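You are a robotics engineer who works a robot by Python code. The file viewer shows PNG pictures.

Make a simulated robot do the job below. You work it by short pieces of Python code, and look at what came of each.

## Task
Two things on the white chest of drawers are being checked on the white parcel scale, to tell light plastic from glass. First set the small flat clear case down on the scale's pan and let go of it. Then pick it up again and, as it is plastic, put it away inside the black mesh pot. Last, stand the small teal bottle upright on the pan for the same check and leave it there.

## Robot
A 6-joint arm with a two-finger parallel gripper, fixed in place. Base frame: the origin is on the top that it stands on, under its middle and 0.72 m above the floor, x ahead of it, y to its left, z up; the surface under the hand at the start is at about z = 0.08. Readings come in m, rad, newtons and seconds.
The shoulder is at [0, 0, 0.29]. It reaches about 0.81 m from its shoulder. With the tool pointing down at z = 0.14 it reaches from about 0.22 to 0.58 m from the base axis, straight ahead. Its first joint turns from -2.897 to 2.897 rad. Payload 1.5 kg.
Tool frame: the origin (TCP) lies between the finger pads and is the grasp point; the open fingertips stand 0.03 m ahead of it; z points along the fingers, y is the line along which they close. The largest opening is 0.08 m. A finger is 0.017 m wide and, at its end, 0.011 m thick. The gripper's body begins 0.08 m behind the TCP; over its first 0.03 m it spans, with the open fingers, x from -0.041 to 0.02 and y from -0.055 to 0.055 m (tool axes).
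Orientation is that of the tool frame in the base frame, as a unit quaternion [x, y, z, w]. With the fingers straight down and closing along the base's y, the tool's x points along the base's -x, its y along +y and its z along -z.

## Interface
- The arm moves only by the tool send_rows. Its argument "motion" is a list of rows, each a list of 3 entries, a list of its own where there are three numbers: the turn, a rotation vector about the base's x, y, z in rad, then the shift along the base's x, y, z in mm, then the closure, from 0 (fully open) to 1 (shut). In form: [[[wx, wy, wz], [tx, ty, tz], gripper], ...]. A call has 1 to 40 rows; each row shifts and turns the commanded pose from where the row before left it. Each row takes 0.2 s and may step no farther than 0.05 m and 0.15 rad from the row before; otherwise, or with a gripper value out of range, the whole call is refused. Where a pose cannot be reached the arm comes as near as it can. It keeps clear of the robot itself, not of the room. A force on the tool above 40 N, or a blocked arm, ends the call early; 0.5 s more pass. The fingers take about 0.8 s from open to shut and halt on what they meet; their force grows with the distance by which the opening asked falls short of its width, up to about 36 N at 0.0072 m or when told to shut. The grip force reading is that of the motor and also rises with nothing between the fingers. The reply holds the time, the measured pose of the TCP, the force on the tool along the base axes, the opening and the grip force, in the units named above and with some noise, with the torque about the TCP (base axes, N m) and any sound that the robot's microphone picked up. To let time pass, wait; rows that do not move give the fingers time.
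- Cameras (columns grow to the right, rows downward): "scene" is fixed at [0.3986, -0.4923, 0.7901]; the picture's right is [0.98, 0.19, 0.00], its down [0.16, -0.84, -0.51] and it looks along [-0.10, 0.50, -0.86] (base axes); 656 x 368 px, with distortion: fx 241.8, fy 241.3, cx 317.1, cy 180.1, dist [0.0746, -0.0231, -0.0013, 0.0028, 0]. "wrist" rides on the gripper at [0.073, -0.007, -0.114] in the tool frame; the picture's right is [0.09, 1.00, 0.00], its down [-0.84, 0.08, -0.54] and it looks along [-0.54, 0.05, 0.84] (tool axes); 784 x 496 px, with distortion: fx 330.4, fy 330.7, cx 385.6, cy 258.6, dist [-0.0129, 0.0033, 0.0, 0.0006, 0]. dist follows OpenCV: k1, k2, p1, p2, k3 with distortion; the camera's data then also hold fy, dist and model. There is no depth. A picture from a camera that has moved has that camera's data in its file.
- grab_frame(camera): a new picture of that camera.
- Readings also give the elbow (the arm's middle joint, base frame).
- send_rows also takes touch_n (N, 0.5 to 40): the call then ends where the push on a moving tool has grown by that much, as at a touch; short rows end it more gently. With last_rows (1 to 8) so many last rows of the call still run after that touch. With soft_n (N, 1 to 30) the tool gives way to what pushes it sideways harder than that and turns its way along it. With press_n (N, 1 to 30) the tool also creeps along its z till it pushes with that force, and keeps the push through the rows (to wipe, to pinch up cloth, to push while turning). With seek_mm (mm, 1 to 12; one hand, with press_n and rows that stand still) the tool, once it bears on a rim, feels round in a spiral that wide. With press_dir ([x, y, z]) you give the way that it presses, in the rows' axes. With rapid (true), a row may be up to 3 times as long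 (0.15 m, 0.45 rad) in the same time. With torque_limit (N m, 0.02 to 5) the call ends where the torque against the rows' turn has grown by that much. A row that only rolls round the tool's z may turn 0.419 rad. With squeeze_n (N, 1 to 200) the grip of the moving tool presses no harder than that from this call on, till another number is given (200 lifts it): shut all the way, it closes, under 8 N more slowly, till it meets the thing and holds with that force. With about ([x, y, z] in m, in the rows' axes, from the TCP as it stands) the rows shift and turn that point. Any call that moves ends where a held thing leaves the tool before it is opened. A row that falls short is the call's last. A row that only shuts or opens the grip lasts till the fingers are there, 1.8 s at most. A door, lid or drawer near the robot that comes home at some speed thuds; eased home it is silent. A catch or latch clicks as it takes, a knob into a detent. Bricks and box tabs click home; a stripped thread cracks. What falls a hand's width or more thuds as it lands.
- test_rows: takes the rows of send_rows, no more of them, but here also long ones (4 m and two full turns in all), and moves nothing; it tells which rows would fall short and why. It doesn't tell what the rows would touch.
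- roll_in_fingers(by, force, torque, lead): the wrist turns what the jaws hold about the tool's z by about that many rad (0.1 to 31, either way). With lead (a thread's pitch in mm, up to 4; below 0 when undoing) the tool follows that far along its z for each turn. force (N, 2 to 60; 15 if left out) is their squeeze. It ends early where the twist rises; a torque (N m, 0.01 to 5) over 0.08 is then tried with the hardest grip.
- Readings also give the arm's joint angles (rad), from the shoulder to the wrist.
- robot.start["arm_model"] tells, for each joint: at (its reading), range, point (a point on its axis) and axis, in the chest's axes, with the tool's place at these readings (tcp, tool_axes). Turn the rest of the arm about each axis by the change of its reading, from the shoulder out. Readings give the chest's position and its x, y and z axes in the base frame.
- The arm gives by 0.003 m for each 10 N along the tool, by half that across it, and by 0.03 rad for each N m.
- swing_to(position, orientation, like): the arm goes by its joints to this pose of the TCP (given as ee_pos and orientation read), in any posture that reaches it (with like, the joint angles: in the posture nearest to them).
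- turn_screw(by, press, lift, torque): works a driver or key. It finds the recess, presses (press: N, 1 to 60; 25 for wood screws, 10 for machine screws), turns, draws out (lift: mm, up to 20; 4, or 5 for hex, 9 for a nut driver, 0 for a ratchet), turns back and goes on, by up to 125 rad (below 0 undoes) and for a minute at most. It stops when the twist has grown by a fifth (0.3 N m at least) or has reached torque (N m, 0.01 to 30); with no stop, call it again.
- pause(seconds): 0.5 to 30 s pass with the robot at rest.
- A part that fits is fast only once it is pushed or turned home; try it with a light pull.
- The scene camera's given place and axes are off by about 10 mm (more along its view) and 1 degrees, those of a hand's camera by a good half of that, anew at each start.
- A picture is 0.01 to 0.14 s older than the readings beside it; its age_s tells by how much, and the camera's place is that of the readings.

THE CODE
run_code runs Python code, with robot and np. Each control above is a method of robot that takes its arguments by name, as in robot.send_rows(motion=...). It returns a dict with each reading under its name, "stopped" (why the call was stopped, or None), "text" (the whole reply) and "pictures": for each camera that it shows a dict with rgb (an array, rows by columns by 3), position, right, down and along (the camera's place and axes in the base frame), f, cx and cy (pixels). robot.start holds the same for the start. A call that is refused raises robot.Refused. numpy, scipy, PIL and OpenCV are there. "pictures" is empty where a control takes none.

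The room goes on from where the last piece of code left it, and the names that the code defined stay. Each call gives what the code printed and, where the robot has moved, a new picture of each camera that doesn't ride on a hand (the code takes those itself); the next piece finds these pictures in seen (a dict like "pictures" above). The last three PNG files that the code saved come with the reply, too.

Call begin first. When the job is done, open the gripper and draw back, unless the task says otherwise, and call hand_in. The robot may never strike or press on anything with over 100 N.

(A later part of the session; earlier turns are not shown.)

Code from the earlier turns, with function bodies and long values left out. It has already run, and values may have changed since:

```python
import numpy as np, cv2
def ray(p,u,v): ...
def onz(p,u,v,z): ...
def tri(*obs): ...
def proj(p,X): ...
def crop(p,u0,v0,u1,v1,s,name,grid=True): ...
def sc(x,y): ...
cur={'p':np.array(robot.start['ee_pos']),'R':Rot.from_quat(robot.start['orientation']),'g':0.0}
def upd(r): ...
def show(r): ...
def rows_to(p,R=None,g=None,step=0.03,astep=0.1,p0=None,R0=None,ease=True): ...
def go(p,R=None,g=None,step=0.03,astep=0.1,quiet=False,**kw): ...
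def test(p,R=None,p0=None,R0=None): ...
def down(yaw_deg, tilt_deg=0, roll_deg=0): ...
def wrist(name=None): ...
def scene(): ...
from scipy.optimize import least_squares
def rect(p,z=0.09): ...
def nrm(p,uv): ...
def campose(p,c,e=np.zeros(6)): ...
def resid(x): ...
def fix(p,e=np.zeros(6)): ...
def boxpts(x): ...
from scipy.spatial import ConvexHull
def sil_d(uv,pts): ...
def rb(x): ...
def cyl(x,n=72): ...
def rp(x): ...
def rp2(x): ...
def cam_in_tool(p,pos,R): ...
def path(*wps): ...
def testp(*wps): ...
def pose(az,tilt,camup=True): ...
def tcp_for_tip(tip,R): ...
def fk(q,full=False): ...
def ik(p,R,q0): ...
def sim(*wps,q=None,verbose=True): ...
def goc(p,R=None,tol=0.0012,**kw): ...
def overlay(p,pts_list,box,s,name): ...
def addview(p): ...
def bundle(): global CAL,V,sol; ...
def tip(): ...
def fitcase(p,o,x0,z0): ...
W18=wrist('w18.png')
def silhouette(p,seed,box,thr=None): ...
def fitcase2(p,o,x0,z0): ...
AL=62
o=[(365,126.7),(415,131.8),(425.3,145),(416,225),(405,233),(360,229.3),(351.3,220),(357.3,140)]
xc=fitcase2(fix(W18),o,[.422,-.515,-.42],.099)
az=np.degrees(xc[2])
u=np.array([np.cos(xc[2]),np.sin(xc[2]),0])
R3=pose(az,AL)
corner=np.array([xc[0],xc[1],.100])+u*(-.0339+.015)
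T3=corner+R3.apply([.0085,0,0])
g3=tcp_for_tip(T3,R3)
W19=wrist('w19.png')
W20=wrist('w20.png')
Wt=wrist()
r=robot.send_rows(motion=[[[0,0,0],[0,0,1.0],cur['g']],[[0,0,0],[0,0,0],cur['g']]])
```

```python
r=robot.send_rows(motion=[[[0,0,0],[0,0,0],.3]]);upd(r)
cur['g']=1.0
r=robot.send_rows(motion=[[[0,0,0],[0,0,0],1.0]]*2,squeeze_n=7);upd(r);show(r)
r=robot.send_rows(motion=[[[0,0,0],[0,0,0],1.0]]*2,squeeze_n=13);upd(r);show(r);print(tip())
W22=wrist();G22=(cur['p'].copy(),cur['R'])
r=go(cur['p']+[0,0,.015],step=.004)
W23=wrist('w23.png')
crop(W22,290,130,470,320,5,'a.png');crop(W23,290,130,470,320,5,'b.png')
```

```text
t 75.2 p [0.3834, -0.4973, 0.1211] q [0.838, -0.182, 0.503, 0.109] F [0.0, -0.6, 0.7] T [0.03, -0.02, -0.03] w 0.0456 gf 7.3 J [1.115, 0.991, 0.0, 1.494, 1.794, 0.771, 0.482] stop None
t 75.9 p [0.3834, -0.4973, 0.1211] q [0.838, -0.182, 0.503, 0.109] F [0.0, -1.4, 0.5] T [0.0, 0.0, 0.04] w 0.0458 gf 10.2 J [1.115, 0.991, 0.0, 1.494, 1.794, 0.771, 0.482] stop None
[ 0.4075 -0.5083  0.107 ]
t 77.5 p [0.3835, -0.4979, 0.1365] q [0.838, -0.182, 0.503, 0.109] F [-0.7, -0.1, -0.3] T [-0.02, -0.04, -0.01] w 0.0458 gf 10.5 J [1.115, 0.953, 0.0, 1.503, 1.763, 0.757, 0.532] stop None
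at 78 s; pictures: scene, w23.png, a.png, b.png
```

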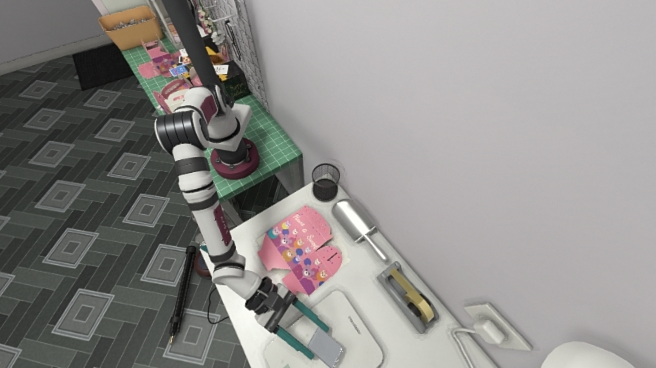

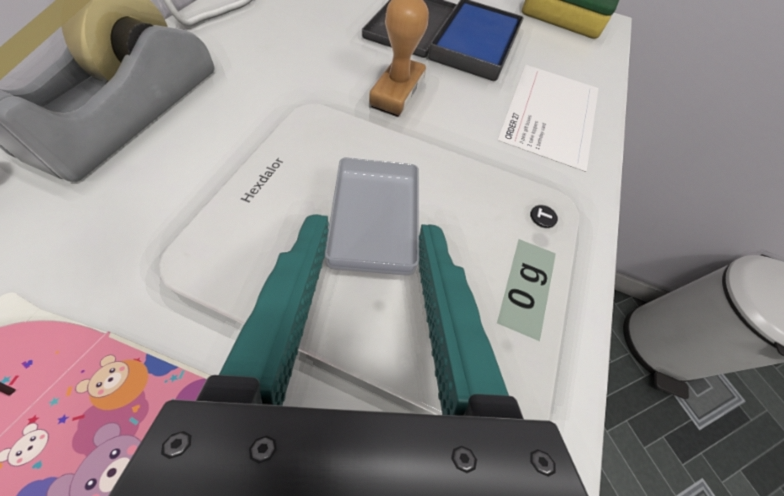

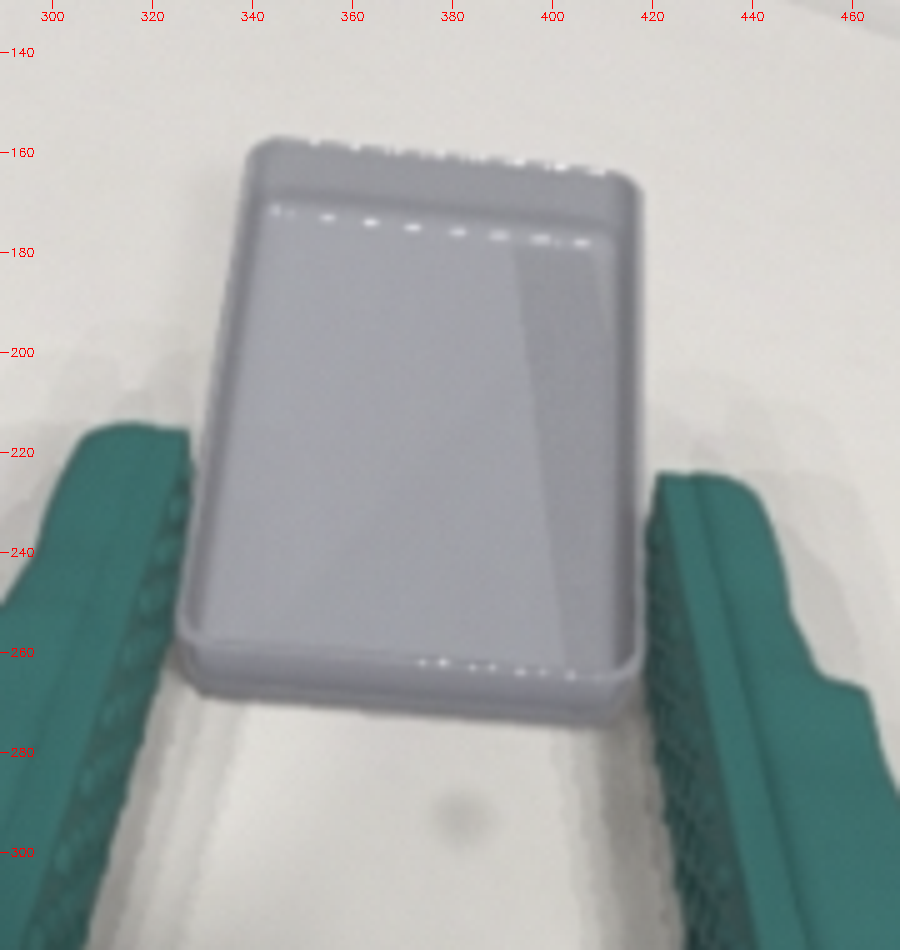

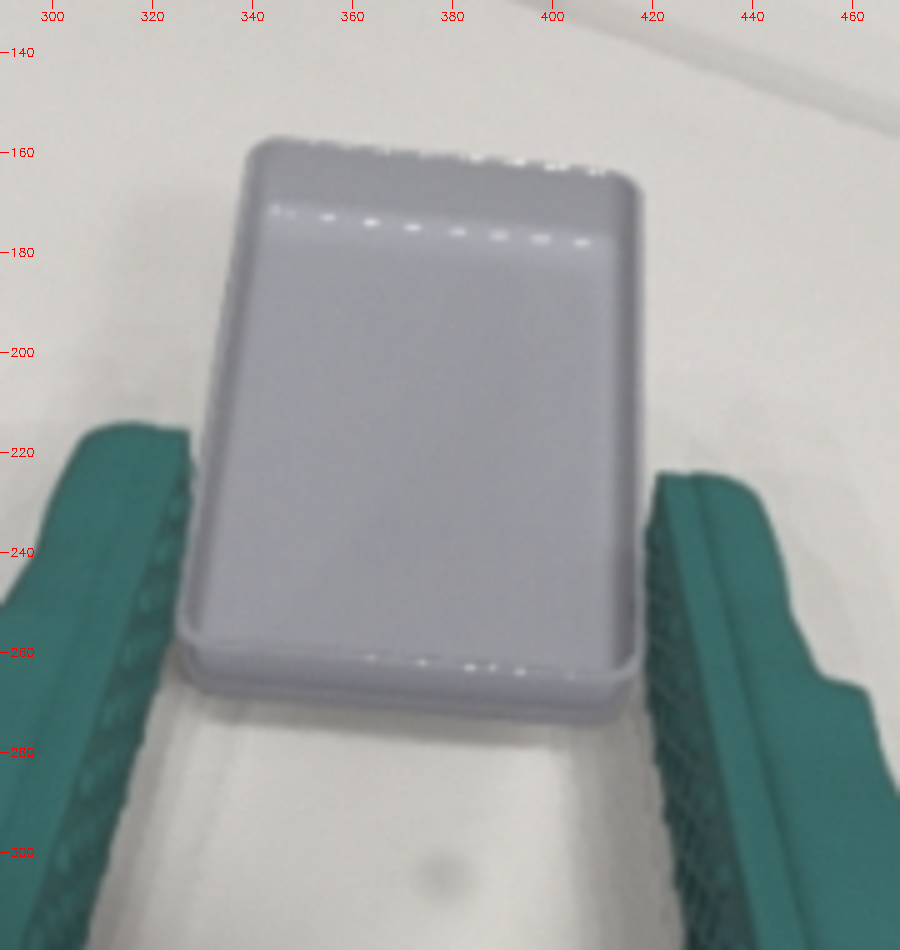

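```python
o=[(350,157.3),(405,163),(418,175),(418,255),(405,274.6),(338,269.5),(325,250),(338,168)]
xg=fitcase2(fix(W22),o,xc,.099)
caseT=G22[1].inv().apply(boxpts([*xg,.0677,.0458,.099,.0101])-G22[0]);print(caseT.min(0),caseT.max(0))
R4=down(45,-15)
wps=[(cur['p']+[0,0,.07],R3),([.32,-.42,.26],pose(-24,25)),([.29,-.35,.27],down(200)),([.28,-.33,.27],down(290)),([.28,-.30,.28],down(20)),([.29,-.20,.30],R4)]
sim(*wps);testp(*wps)
for p_,R_ in wps[:5]:
    r=go(p_,R_,step=.015,astep=.08)
    if r['stopped'] or r['gripper_width']<.04: break
W24=wrist('w24.png')
```

```text
[ 0.4229 -0.516  -0.4275] -24.49214921546351 res -0.42 0.21
[-0.0149 -0.0223  0.0143] [0.0259 0.0235 0.0788]
q [1.12 0.8  1.51 1.58 0.71 0.78] err 0.0000 minlim 1.05(j3) min|j5| 0.71 maxstep 0.09 wrist [ 0.203 -0.416  0.312]
q [1.02 0.52 1.42 0.05 1.01 2.1 ] err 0.0000 minlim 0.90(j6) min|j5| 0.62 maxstep 0.23 wrist [ 0.233 -0.381  0.464]
q [ 0.88  0.52  1.3  -0.47  1.58  1.45] err 0.0000 minlim 0.90(j6) min|j5| 1.01 maxstep 0.07 wrist [ 0.29  -0.35   0.495]
q [ 0.87  0.44  1.42 -0.44  1.52 -0.09] err 0.0000 minlim 1.14(j3) min|j5| 1.52 maxstep 0.08 wrist [ 0.28  -0.33   0.495]
q [ 0.82  0.36  1.51 -0.44  1.51 -1.61] err 0.0000 minlim 1.05(j3) min|j5| 1.51 maxstep 0.08 wrist [ 0.28  -0.3    0.505]
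q [ 0.77  0.14  1.77 -0.15  1.47 -2.07] err 0.0000 minlim 0.80(j3) min|j5| 1.46 maxstep 0.08 wrist [ 0.249 -0.241  0.517]
every row is in reach
t 79.2 p [0.3848, -0.4967, 0.2054] q [0.838, -0.182, 0.503, 0.109] F [0.6, 0.8, -0.1] T [-0.03, -0.02, 0.02] w 0.0458 gf 10.6 J [1.114, 0.796, 0.0, 1.515, 1.587, 0.707, 0.782] stop None
t 81.8 p [0.3193, -0.4188, 0.26] q [0.955, -0.202, 0.213, 0.048] F [-0.8, -0.2, -0.4] T [0.0, -0.01, -0.04] w 0.0458 gf 11.1 J [1.021, 0.513, 0.0, 1.424, 0.051, 1.004, 2.103] stop None
t 84.6 p [0.2895, -0.3504, 0.2701] q [0.985, 0.175, -0.001, -0.002] F [-0.8, 0.6, -0.1] T [0.01, 0.03, -0.02] w 0.0458 gf 10.4 J [0.88, 0.527, 0.0, 1.288, -0.471, 1.588, 1.442] stop None
t 89.3 p [0.2787, -0.3301, 0.2709] q [0.576, 0.818, -0.003, 0.001] F [-0.9, 0.7, 0.3] T [0.0, 0.01, 0.01] w 0.0458 gf 10.5 J [0.866, 0.44, 0.0, 1.429, -0.445, 1.506, -0.077] stop None
t 94.0 p [0.2818, -0.3003, 0.2799] q [-0.174, 0.985, -0.001, -0.003] F [-0.5, -0.6, 0.0] T [0.0, -0.03, 0.02] w 0.0458 gf 11.0 J [0.815, 0.368, 0.0, 1.501, -0.447, 1.515, -1.604] stop None
at 94 s; pictures: scene, w24.png
```

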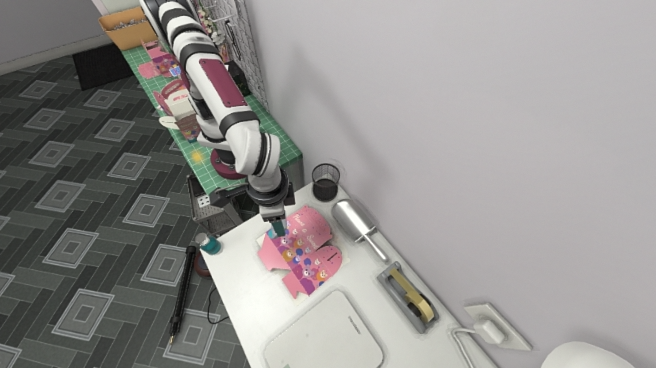

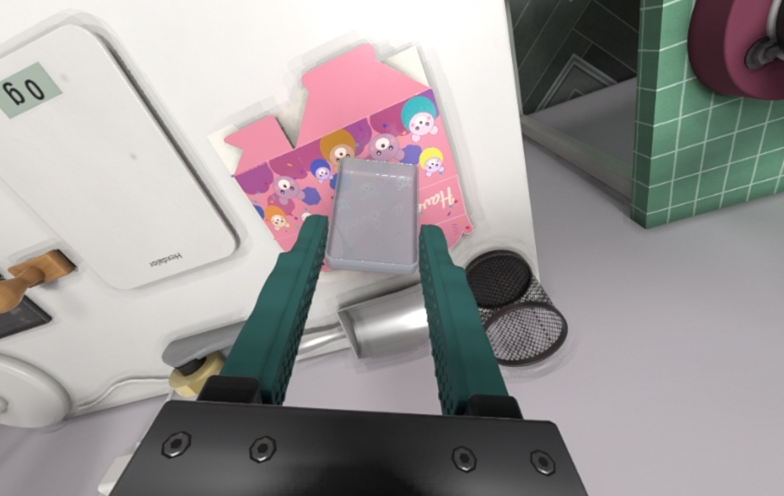

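```python
nw=np.array([1,1,0])/np.sqrt(2);ew=np.array([-1,1,0])/np.sqrt(2)
pot=np.array([.357,-.111,.1755])
cw=R4.apply(caseT-[0,0,.03]);print('case rel tip: wall dir',(cw@nw).min(),(cw@nw).max(),'z',cw[:,2].min(),cw[:,2].max())
h=tcp_for_tip(pot+nw*.003+[0,0,.075],R4)
sim(([.31,-.17,.30],R4),(h,R4),(h-[0,0,.1],R4))
r=go([.31,-.17,.295],R4,step=.015,astep=.06)
W25=wrist()
r=goc(h,R4,step=.008)
W26=wrist('w26.png');print(tip())
overlay(fix(W26),[cyl([.3578,-.1103,.1755,.0402,.0086]),cyl([.3562,-.1119,.0868,.0405,.0052])],(280,100,470,320),5,'a.png')
overlay(fix(W25),[cyl([.3578,-.1103,.1755,.0402,.0086]),cyl([.3562,-.1119,.0868,.0405,.0052])],(280,100,470,320),5,'b.png')
```

```text
case rel tip: wall dir -0.013607888970164425 0.011543006544106827 z -0.05157775960609486 0.01665704361861881
q [ 0.67  0.13  1.79 -0.13  1.43 -1.96] err 0.0000 minlim 0.78(j3) min|j5| 1.43 maxstep 0.06 wrist [ 0.269 -0.211  0.517]
q [ 0.46  0.17  1.81 -0.08  1.29 -1.73] err 0.0000 minlim 0.76(j3) min|j5| 1.29 maxstep 0.08 wrist [ 0.312 -0.156  0.497]
q [ 0.46  0.32  2.    0.12  0.9  -1.74] err 0.0000 minlim 0.57(j3) min|j5| 0.90 maxstep 0.08 wrist [ 0.312 -0.156  0.397]
t 96.5 p [0.3105, -0.1712, 0.2953] q [-0.38, 0.915, 0.053, 0.12] F [0.2, 0.8, -1.0] T [-0.03, 0.04, -0.02] w 0.0458 gf 10.8 J [0.665, 0.14, 0.0, 1.791, -0.127, 1.419, -1.958] stop None
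t 99.9 p [0.3525, -0.1143, 0.2795] q [-0.38, 0.916, 0.05, 0.123] F [0.1, -0.2, -0.1] T [0.01, 0.02, -0.03] w 0.0458 gf 10.3 J [0.468, 0.168, 0.0, 1.815, -0.072, 1.286, -1.738] stop None
[ 0.3581 -0.1088  0.2506]
at 100 s; pictures: scene, w26.png, a.png, b.png
```

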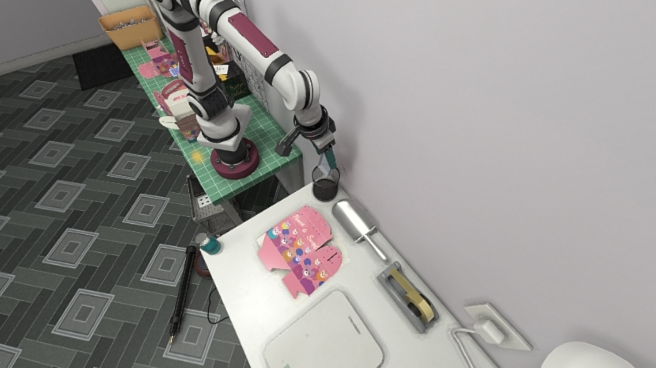

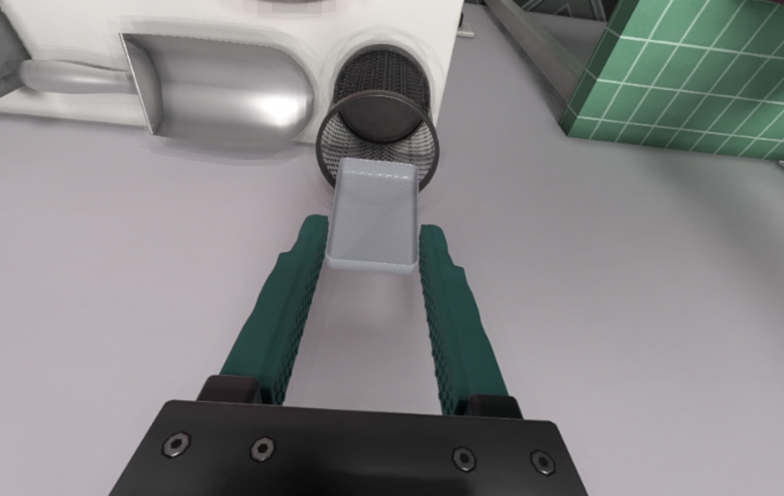

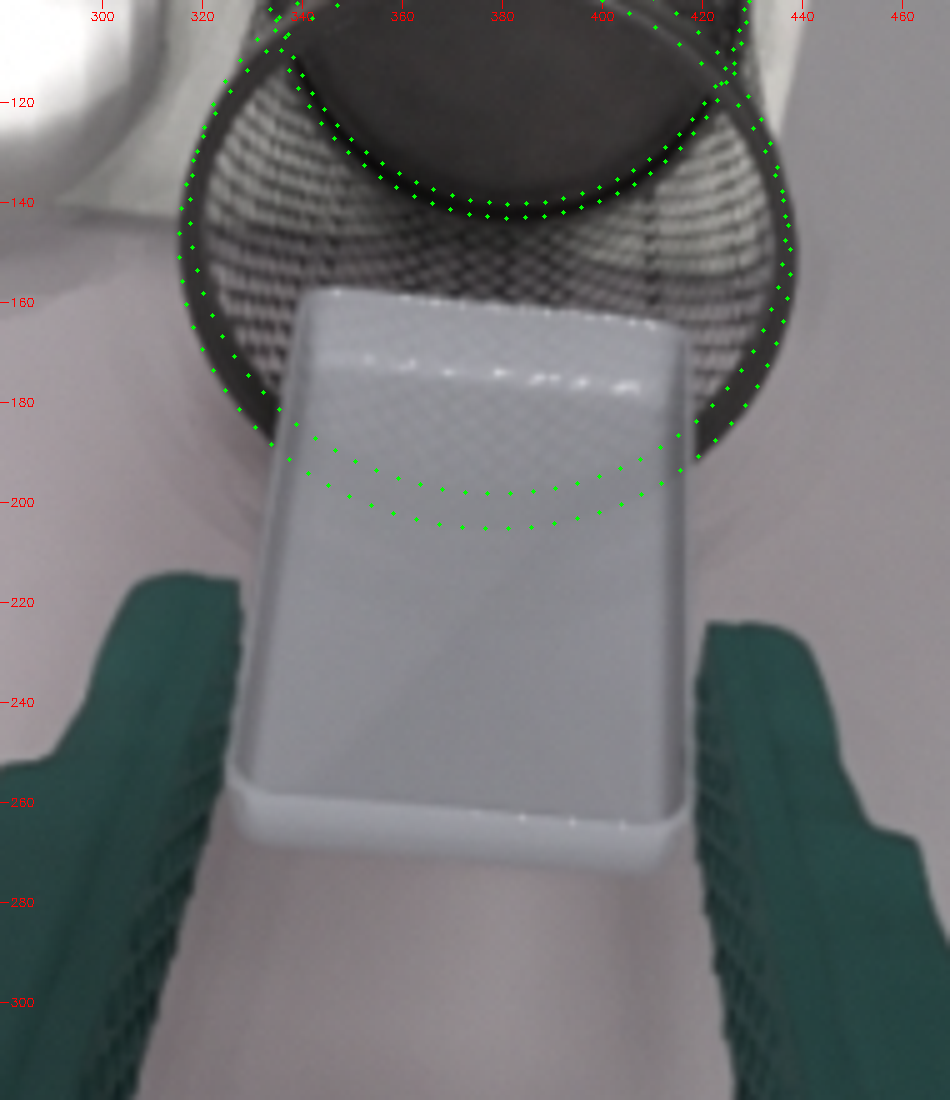

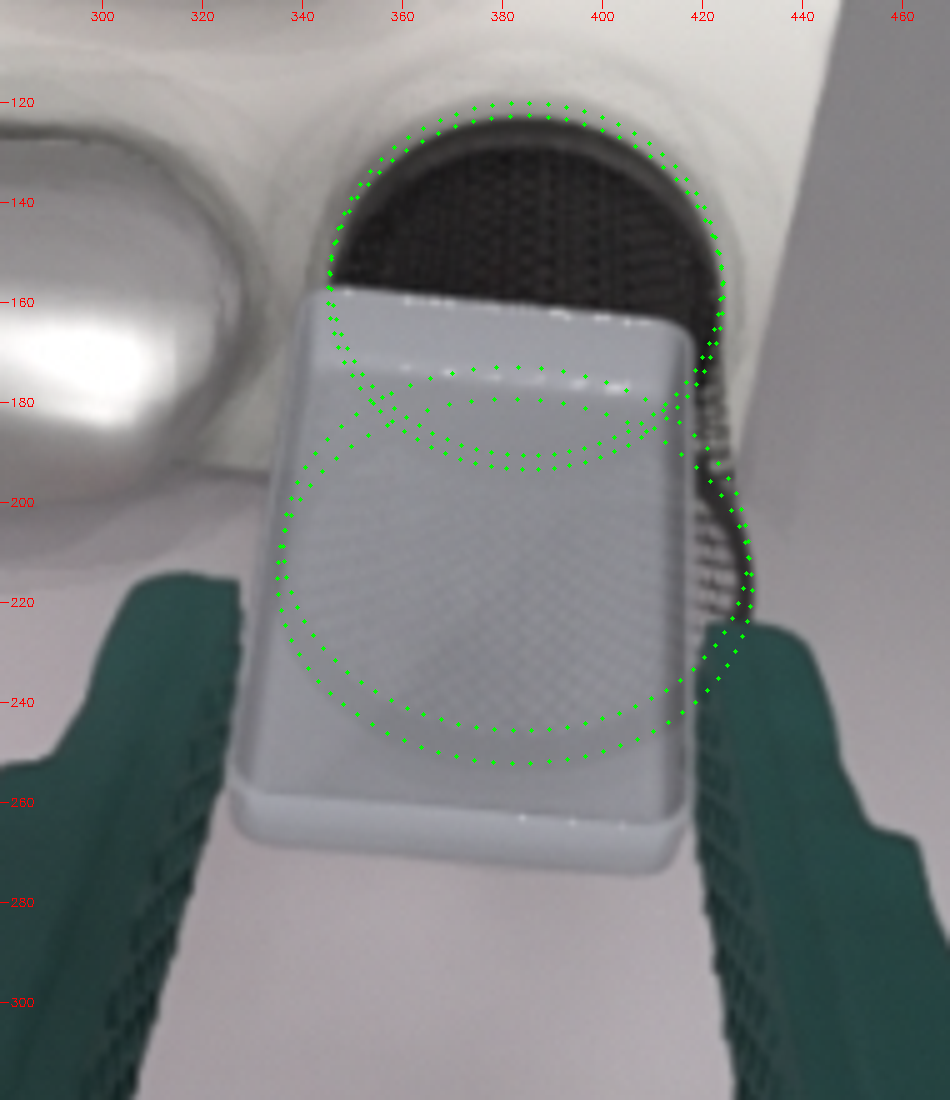

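```python
r=go(tcp_for_tip([.3595,-.1085,.188],R4),R4,step=.004,touch_n=2);print(tip())
W27=wrist('w27.png')
overlay(fix(W27),[cyl([.3578,-.1103,.1755,.0402,.0086])],(270,110,480,320),5,'a.png')
```

```text
t 103.8 p [0.3547, -0.1151, 0.2181] q [-0.378, 0.917, 0.05, 0.119] F [0.2, -0.3, -0.1] T [-0.03, 0.01, 0.02] w 0.0458 gf 10.3 J [0.461, 0.257, 0.0, 1.934, 0.04, 1.042, -1.717] stop None
[ 0.3601 -0.1097  0.1891]
at 104 s; pictures: scene, w27.png, a.png
```

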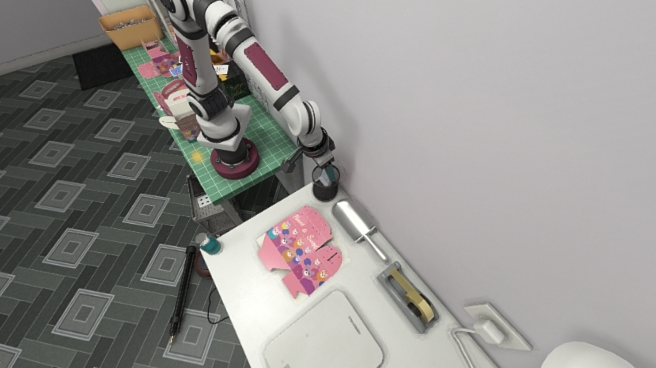

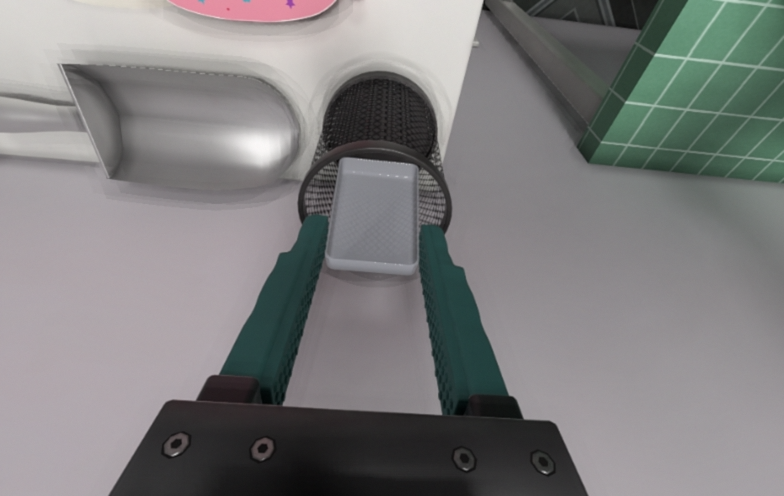

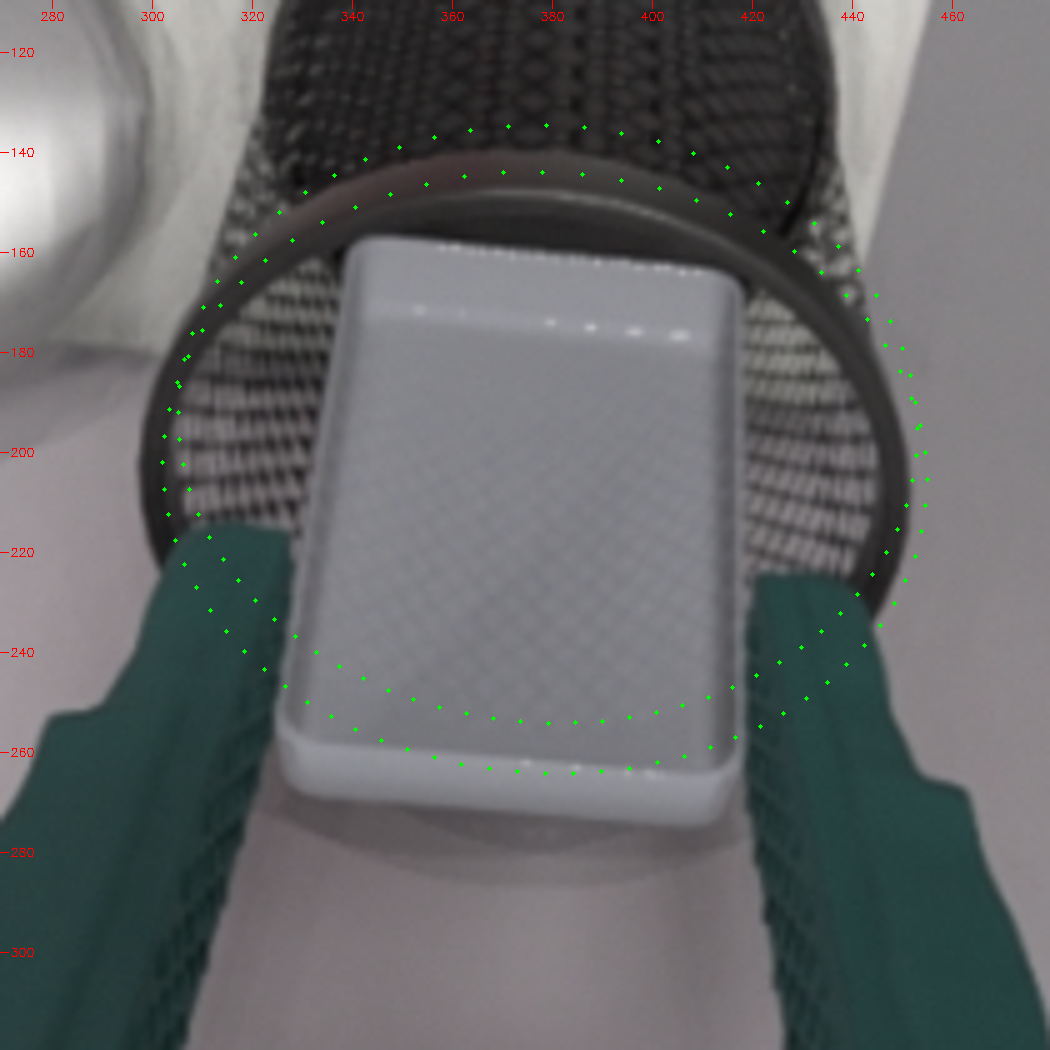

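```python
def fitrim(p,o,z=None):
    if z is None:
        s=least_squares(lambda x: sil_d(proj(p,cyl([x[0],x[1],x[2],.0402,.0065])),o),[.357,-.111,.1755],x_scale=.001,diff_step=1e-4)
        c=s.x
    else:
        s=least_squares(lambda x: sil_d(proj(p,cyl([x[0],x[1],z,.0402,.0065])),o),[.357,-.111],x_scale=.001,diff_step=1e-4);c=np.r_[s.x,z]
    d=tip()-c;print('rim',c,'res',s.fun.round(1),'tip rel: wall %.4f side %.4f z %.4f'%(d@nw,d@ew,d[2]));return c
o=[(297.3,203),(451.6,207),(376,139.3),(340,145.3),(410,146.7),(300,185),(447.5,187),(301,222),(445.5,232)]
c=fitrim(fix(W27),o);c=fitrim(fix(W27),o,.1755)
a_,b_=onz(fix(W27),305.5,203,.173),onz(fix(W27),445,208,.173);print(np.linalg.norm(a_-b_))
CT=cam_in_tool(fix(W27),cur['p'],cur['R'])
for uv in[(327.5,215.5),(421.5,224),(297,240),(448,252)]:
    o_,d_=ray(CT,*uv);print(uv,o_+d_*(0.0085-o_[0])/d_[0])
```

```text
rim [ 0.3593 -0.1118  0.1779] res [-0.2  0.2 -0.2 -0.5  0.4  0.8 -0.3 -0.4  0. ] tip rel: wall 0.0021 side 0.0009 z 0.0112
rim [ 0.3601 -0.111   0.1755] res [ 0.9  1.3 -0.4 -0.6  0.2  1.6  0.5  1.   1.5] tip rel: wall 0.0009 side 0.0009 z 0.0136
0.07396631434207117
(327.5, 215.5) [ 0.0085 -0.024   0.0292]
(421.5, 224) [0.0085 0.0226 0.0294]
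(297, 240) [ 0.0085 -0.0331  0.0033]
(448, 252) [0.0085 0.0318 0.0043]
at 104 s; pictures: none, as the robot has not moved
```

```python
r=robot.send_rows(motion=[[[0,0,0],[0.03,0.03,-0.9],1.0]]*20,touch_n=1.5);upd(r);show(r);print(tip())
W28=wrist('w28.png')
crop(W28,270,130,480,330,5,'a.png')
```

```text
t 107.4 p [0.3552, -0.1168, 0.2049] q [-0.378, 0.917, 0.05, 0.119] F [-0.1, -0.2, -0.2] T [-0.02, 0.03, -0.01] w 0.0458 gf 10.1 J [0.464, 0.278, 0.0, 1.951, 0.063, 1.0, -1.723] stop stopped in row 15: the force on the tool changed by as much as was asked; the commanded pose now lies on the row's line, as far along as the tool got
[ 0.3606 -0.1114  0.1759]
at 107 s; pictures: scene, w28.png, a.png
```

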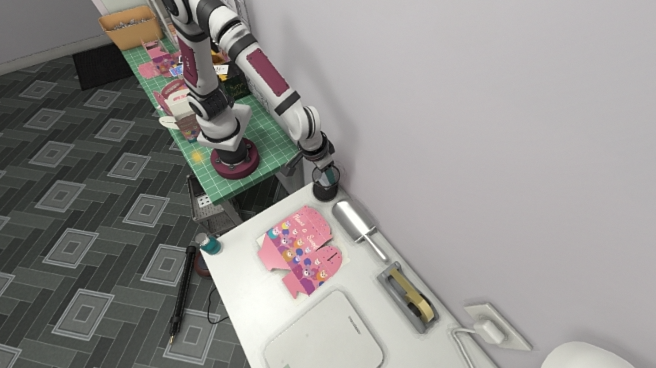

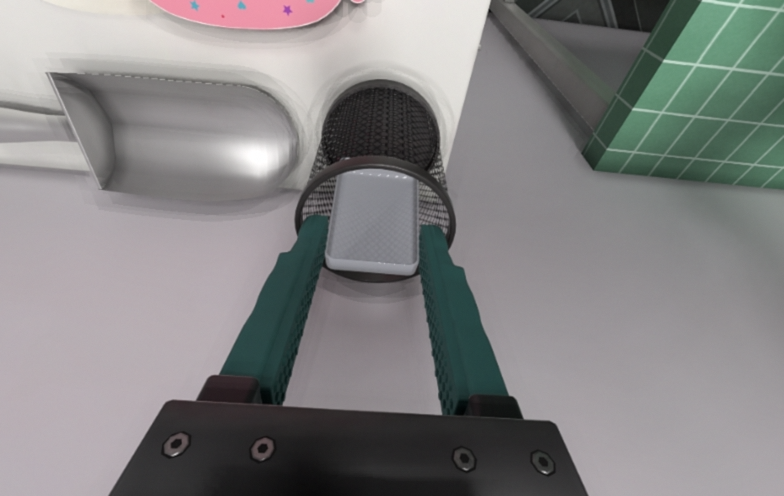

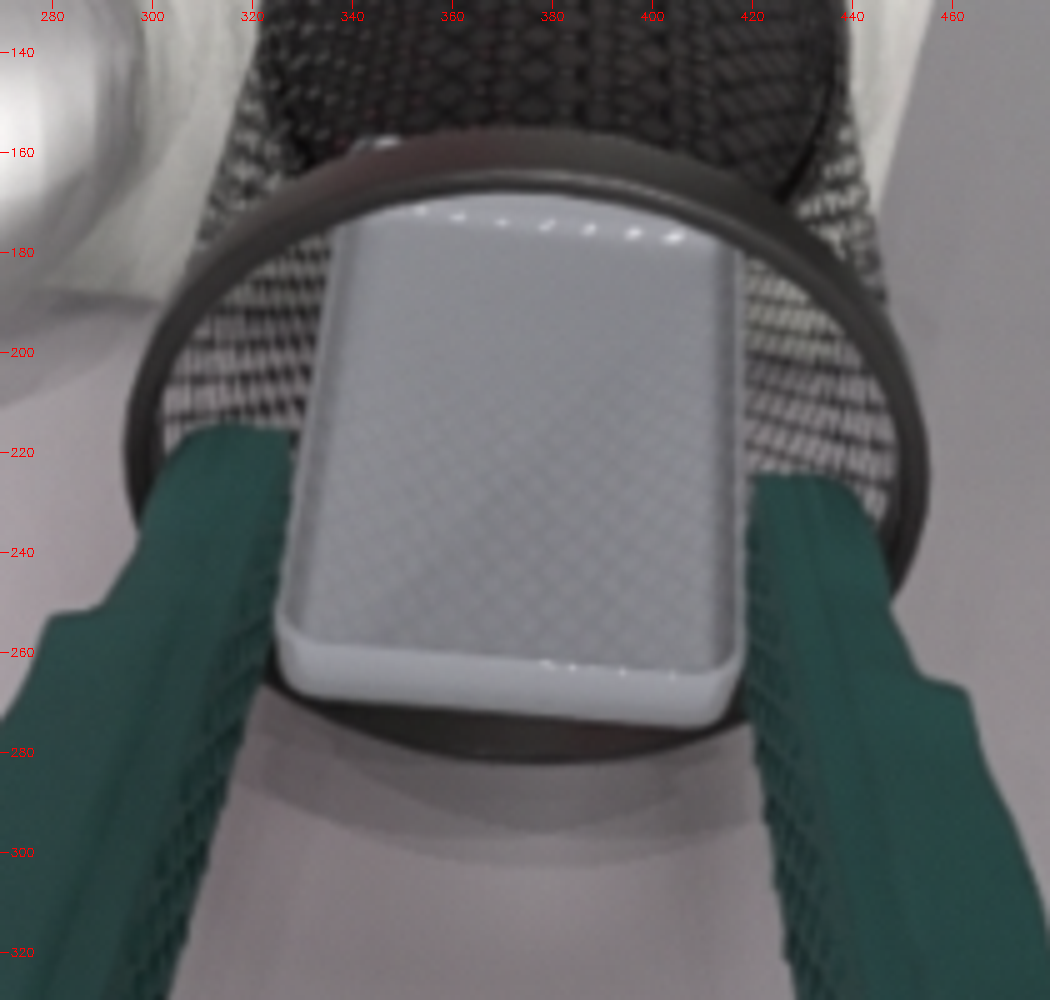

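```python
o=[(294.4,219),(455.4,226),(376,155),(340,160.5),(410,161.7),(297.5,201),(451.5,205),(297.3,235),(449.5,246),(378,282.4),(345,278),(410,278.7)]
c=fitrim(fix(W28),o);c=fitrim(fix(W28),o,.1755)
r=robot.pause(seconds=1);upd(r);print(r['text'])
```

```text
rim [ 0.3584 -0.112   0.1772] res [-0.2  0.3 -0.  -0.2  0.5  0.6 -0.5 -0.7 -0.6 -0.3  0.4  0.9] tip rel: wall 0.0020 side -0.0011 z -0.0013
rim [ 0.3592 -0.1112  0.1755] res [0.7 1.2 0.2 0.1 0.8 1.4 0.3 0.4 0.5 0.7 1.5 2. ] tip rel: wall 0.0009 side -0.0011 z 0.0004
time_s: 108.4
ee_pos: [0.3552, -0.1168, 0.2049]
orientation: [-0.378, 0.917, 0.05, 0.119]
ft_force: [-1.1, 1.0, -0.5]
mean force: [-0.03, -0.21, -0.1]
wrist_torque: [-0.03, 0.0, -0.03]
gripper_width: 0.0458
gripper_force: 10.9
joint angles: [0.464, 0.278, 0.0, 1.951, 0.063, 1.0, -1.723]
elbow: [0.0989, -0.0499, 0.5703]
chest position: [-0.0005, -0.0, 0.2897]
chest axes: [[1.0, 0.0, 0.0], [0.0, 1.0, 0.0], [0.0, 0.0, 1.0]]
at 108 s; pictures: scene
```

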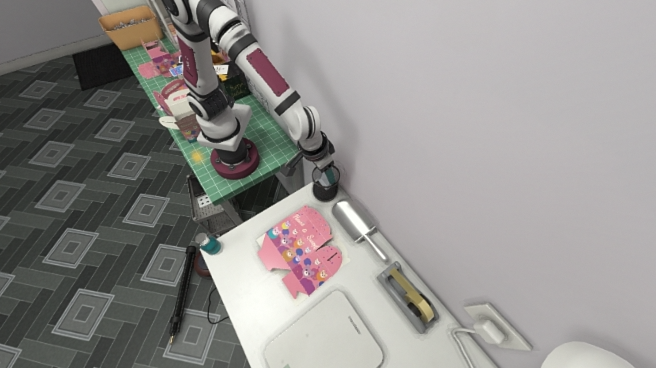

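```python
from scipy.ndimage import map_coordinates,gaussian_filter
occ=np.zeros((496,784),np.uint8)
cv2.fillPoly(occ,[np.array([[299,210],[330,210],[336,152],[424,158],[424,219],[445,222],[455,258],[470,264],[520,400],[195,400],[272,250],[290,240]])],1)
def autorim(p,c0,z=.177):
    g=gaussian_filter(p['rgb'].astype(float).mean(2),0.6);c=np.array(c0,float)
    for it,rng in enumerate((7,3)):
        uv=proj(p,cyl([c[0],c[1],z,.0402,.0065],120));h=ConvexHull(uv);hv=uv[h.vertices];cen=hv.mean(0);o=[]
        for q in hv:
            if occ[int(q[1]),int(q[0])]: continue
            n=(q-cen)/np.linalg.norm(q-cen);t=np.arange(-rng,rng+.01,.25)
            pr=map_coordinates(g,[q[1]+t*n[1],q[0]+t*n[0]],order=1);d=np.gradient(pr)
            k=d.argmax();e=q+t[k]*n
            if pr[-4:].mean()>105 and d[k]>4 and not occ[int(e[1]),int(e[0])]: o.append(e)
        s=least_squares(lambda x: sil_d(proj(p,cyl([x[0],x[1],z,.0402,.0065])),o),c[:2],x_scale=.001,diff_step=1e-4,loss='soft_l1',f_scale=.5);c=np.r_[s.x,z]
    d=tip()-c;print('rim',c,len(o),'res %.2f'%s.fun.std(),'tip rel: wall %.4f side %.4f z %.4f'%(d@nw,d@ew-.0007,d[2]));return c,d@nw,d@ew-.0007
c,dw,ds=autorim(fix(W28),c)
def nudge(v,g=None,n=2,**kw):
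    g=cur['g'] if g is None else g
    r=robot.send_rows(motion=[[[0,0,0],(np.array(v)*1000/n).tolist(),g]]*n,**kw);upd(r);return r
r=nudge([0,0,.002]);r=nudge(-ew*ds-nw*(dw-.001));show(r)
W29=wrist();c,dw,ds=autorim(fix(W29),c)
crop(W29,270,130,480,330,5,'a.png')
```

```text
rim [ 0.3583 -0.1119  0.177 ] 29 res 0.60 tip rel: wall 0.0021 side -0.0019 z -0.0011
t 110.0 p [0.3509, -0.1152, 0.2071] q [-0.378, 0.917, 0.049, 0.12] F [-0.1, -0.2, -0.2] T [-0.03, 0.0, -0.03] w 0.0458 gf 11.0 J [0.466, 0.264, 0.0, 1.963, 0.061, 1.004, -1.726] stop None
rim [ 0.3565 -0.1103  0.177 ] 29 res 0.72 tip rel: wall 0.0002 side -0.0003 z 0.0011
at 110 s; pictures: scene, a.png
```

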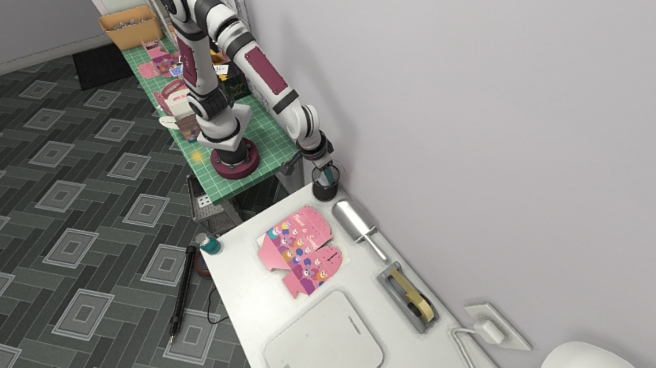

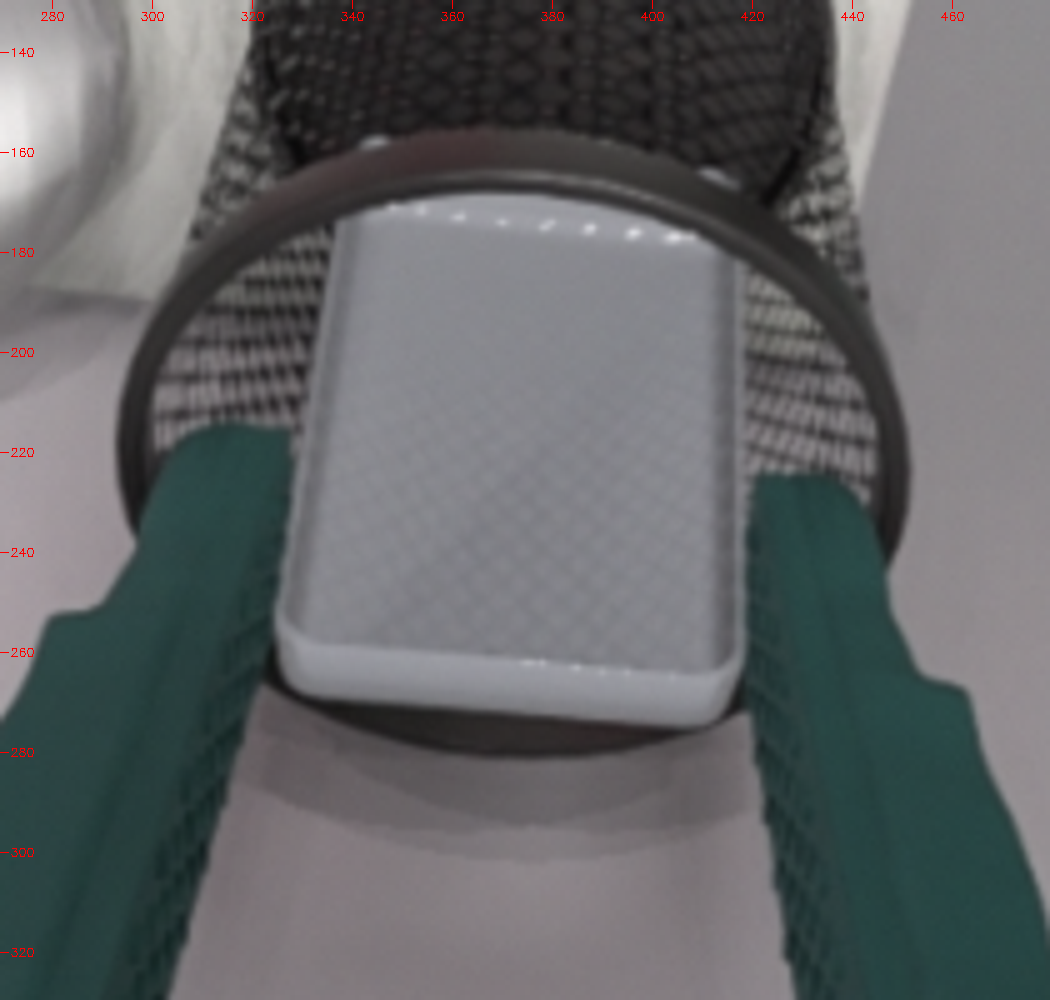

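```python
r=nudge(np.array([0,0,-.008])+nw*.0012,n=10,touch_n=1.5);show(r)
W30=wrist();c,dw,ds=autorim(fix(W30),c)
crop(W30,270,130,480,330,5,'a.png')
```

```text
t 112.2 p [0.3526, -0.1144, 0.1995] q [-0.378, 0.917, 0.05, 0.119] F [-0.3, 0.4, -0.6] T [0.03, -0.03, -0.04] w 0.0458 gf 10.9 J [0.461, 0.281, 0.0, 1.969, 0.075, 0.976, -1.721] stop None
rim [ 0.3569 -0.1098  0.177 ] 28 res 0.88 tip rel: wall 0.0013 side -0.0009 z -0.0065
at 112 s; pictures: scene, a.png
```

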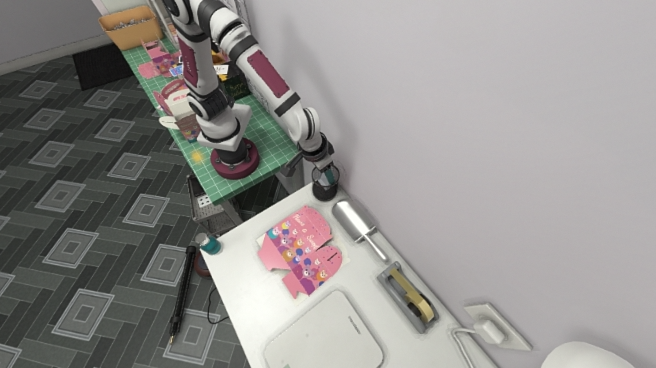

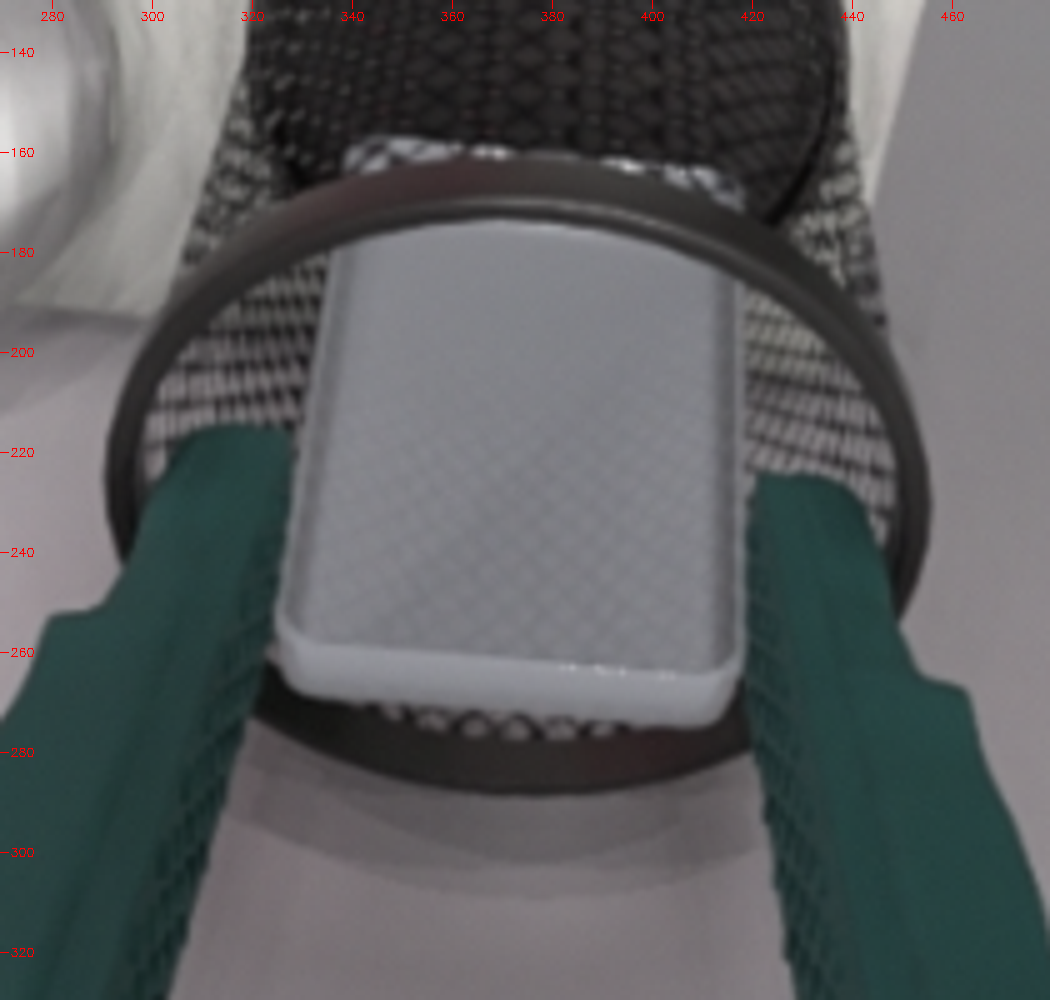

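```python
r=nudge(np.array([0,0,-.012])+nw*.0018+ew*.0006,n=15,touch_n=1.5);show(r)
W31=wrist('w31.png');c,dw,ds=autorim(fix(W31),c)
crop(W31,270,130,480,330,5,'a.png')
```

```text
t 115.6 p [0.3543, -0.11, 0.1863] q [-0.378, 0.917, 0.05, 0.119] F [0.0, 0.1, 0.1] T [0.01, -0.01, 0.0] w 0.0458 gf 10.5 J [0.454, 0.305, 0.0, 1.986, 0.105, 0.925, -1.719] stop None
rim [ 0.3581 -0.1086  0.177 ] 26 res 0.82 tip rel: wall 0.0040 side 0.0010 z -0.0197
at 116 s; pictures: scene, w31.png, a.png
```

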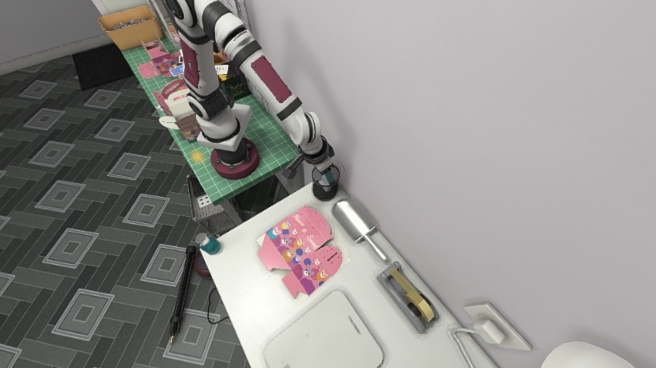

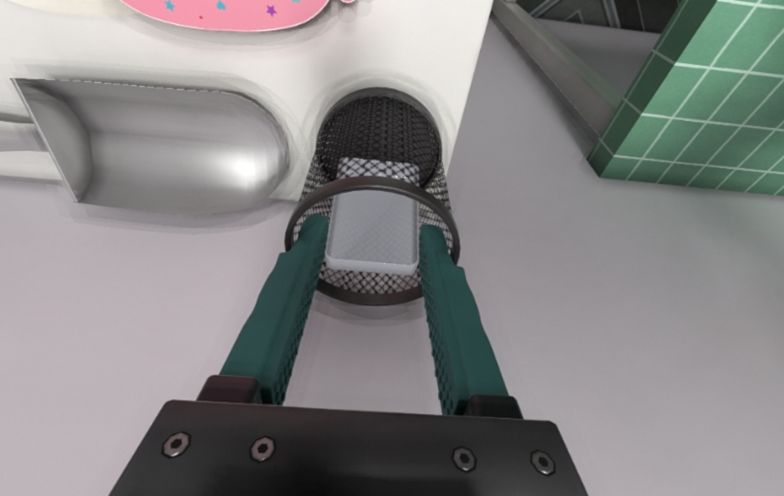

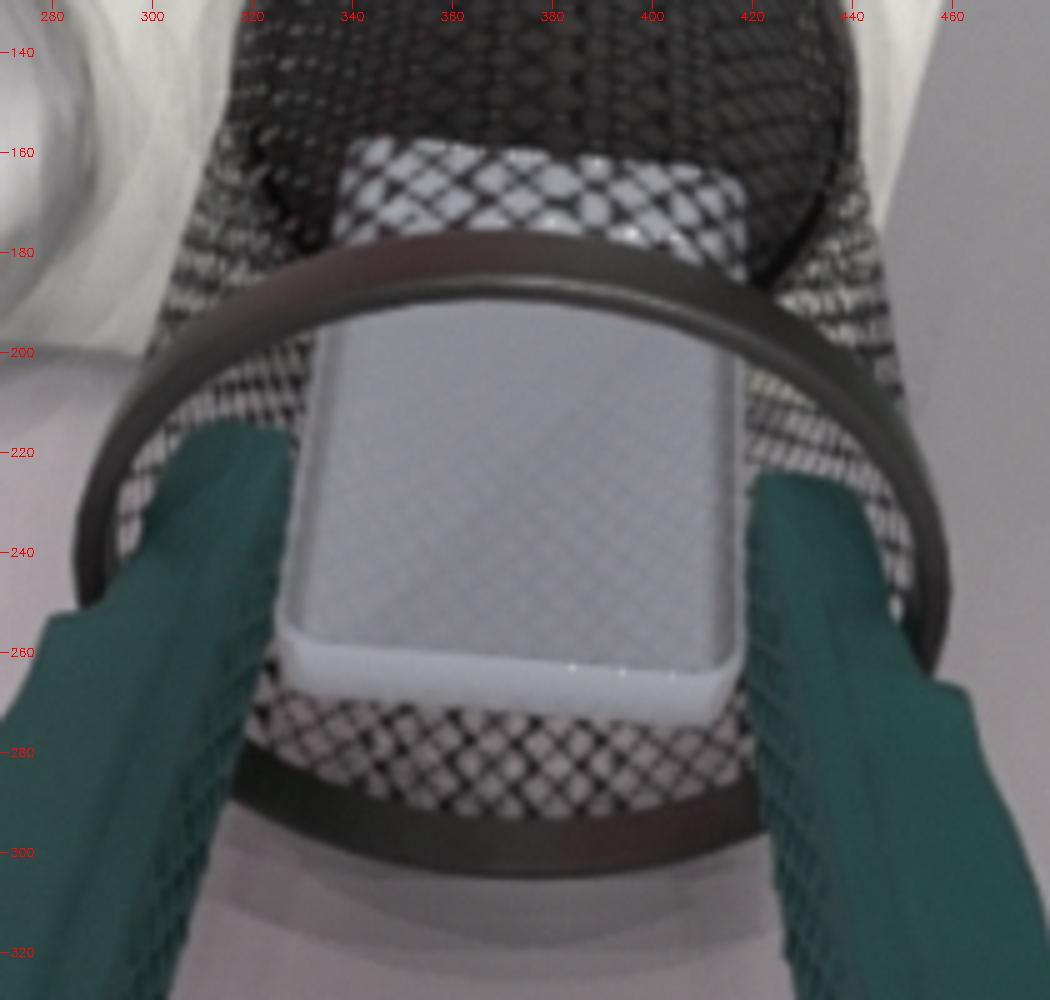

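```python
r=nudge(np.array([0,0,-.005])+nw*.0002-ew*.0007,n=7,touch_n=1.5);show(r)
W32=wrist();c,dw,ds=autorim(fix(W32),c)
cur['g']=0.388
r=robot.send_rows(motion=[[[0,0,0],[0,0,0],cur['g']]]*4);upd(r);show(r);print(r['text'])
W33=wrist('w33.png');c,dw,ds=autorim(fix(W33),c)
crop(W33,270,80,480,330,4,'a.png')
```

```text
t 117.0 p [0.3543, -0.1114, 0.1849] q [-0.378, 0.917, 0.05, 0.119] F [-0.2, 1.4, -0.8] T [-0.01, -0.04, 0.0] w 0.0458 gf 10.7 J [0.454, 0.309, 0.0, 1.99, 0.108, 0.918, -1.719] stop stopped in row 5: the force on the tool changed by as much as was asked; the commanded pose now lies on the row's line, as far along as the tool got
rim [ 0.3555 -0.1083  0.177 ] 22 res 0.96 tip rel: wall 0.0046 side -0.0020 z -0.0211
t 118.0 p [0.3533, -0.1117, 0.1858] q [-0.378, 0.917, 0.051, 0.12] F [0.0, -0.1, -0.2] T [-0.01, -0.03, -0.02] w 0.0463 gf 0.1 J [0.456, 0.307, 0.0, 1.993, 0.11, 0.916, -1.723] stop None
time_s: 118.0
ee_pos: [0.3533, -0.1117, 0.1858]
orientation: [-0.378, 0.917, 0.051, 0.12]
ft_force: [0.0, -0.1, -0.2]
mean force: [0.03, -0.04, 0.29]
wrist_torque: [-0.01, -0.03, -0.02]
gripper_width: 0.0463
gripper_force: 0.1
joint angles: [0.456, 0.307, 0.0, 1.993, 0.11, 0.916, -1.723]
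elbow: [0.1064, -0.0513, 0.567]
joints allow a turn about the tool's z of: [4.712, -1.222]
chest position: [-0.0005, -0.0, 0.2897]
chest axes: [[1.0, 0.0, 0.0], [0.0, 1.0, 0.0], [0.0, 0.0, 1.0]]
rim [ 0.3561 -0.1095  0.177 ] 25 res 1.03 tip rel: wall 0.0042 side -0.0003 z -0.0202
at 118 s; pictures: scene, w33.png, a.png
```

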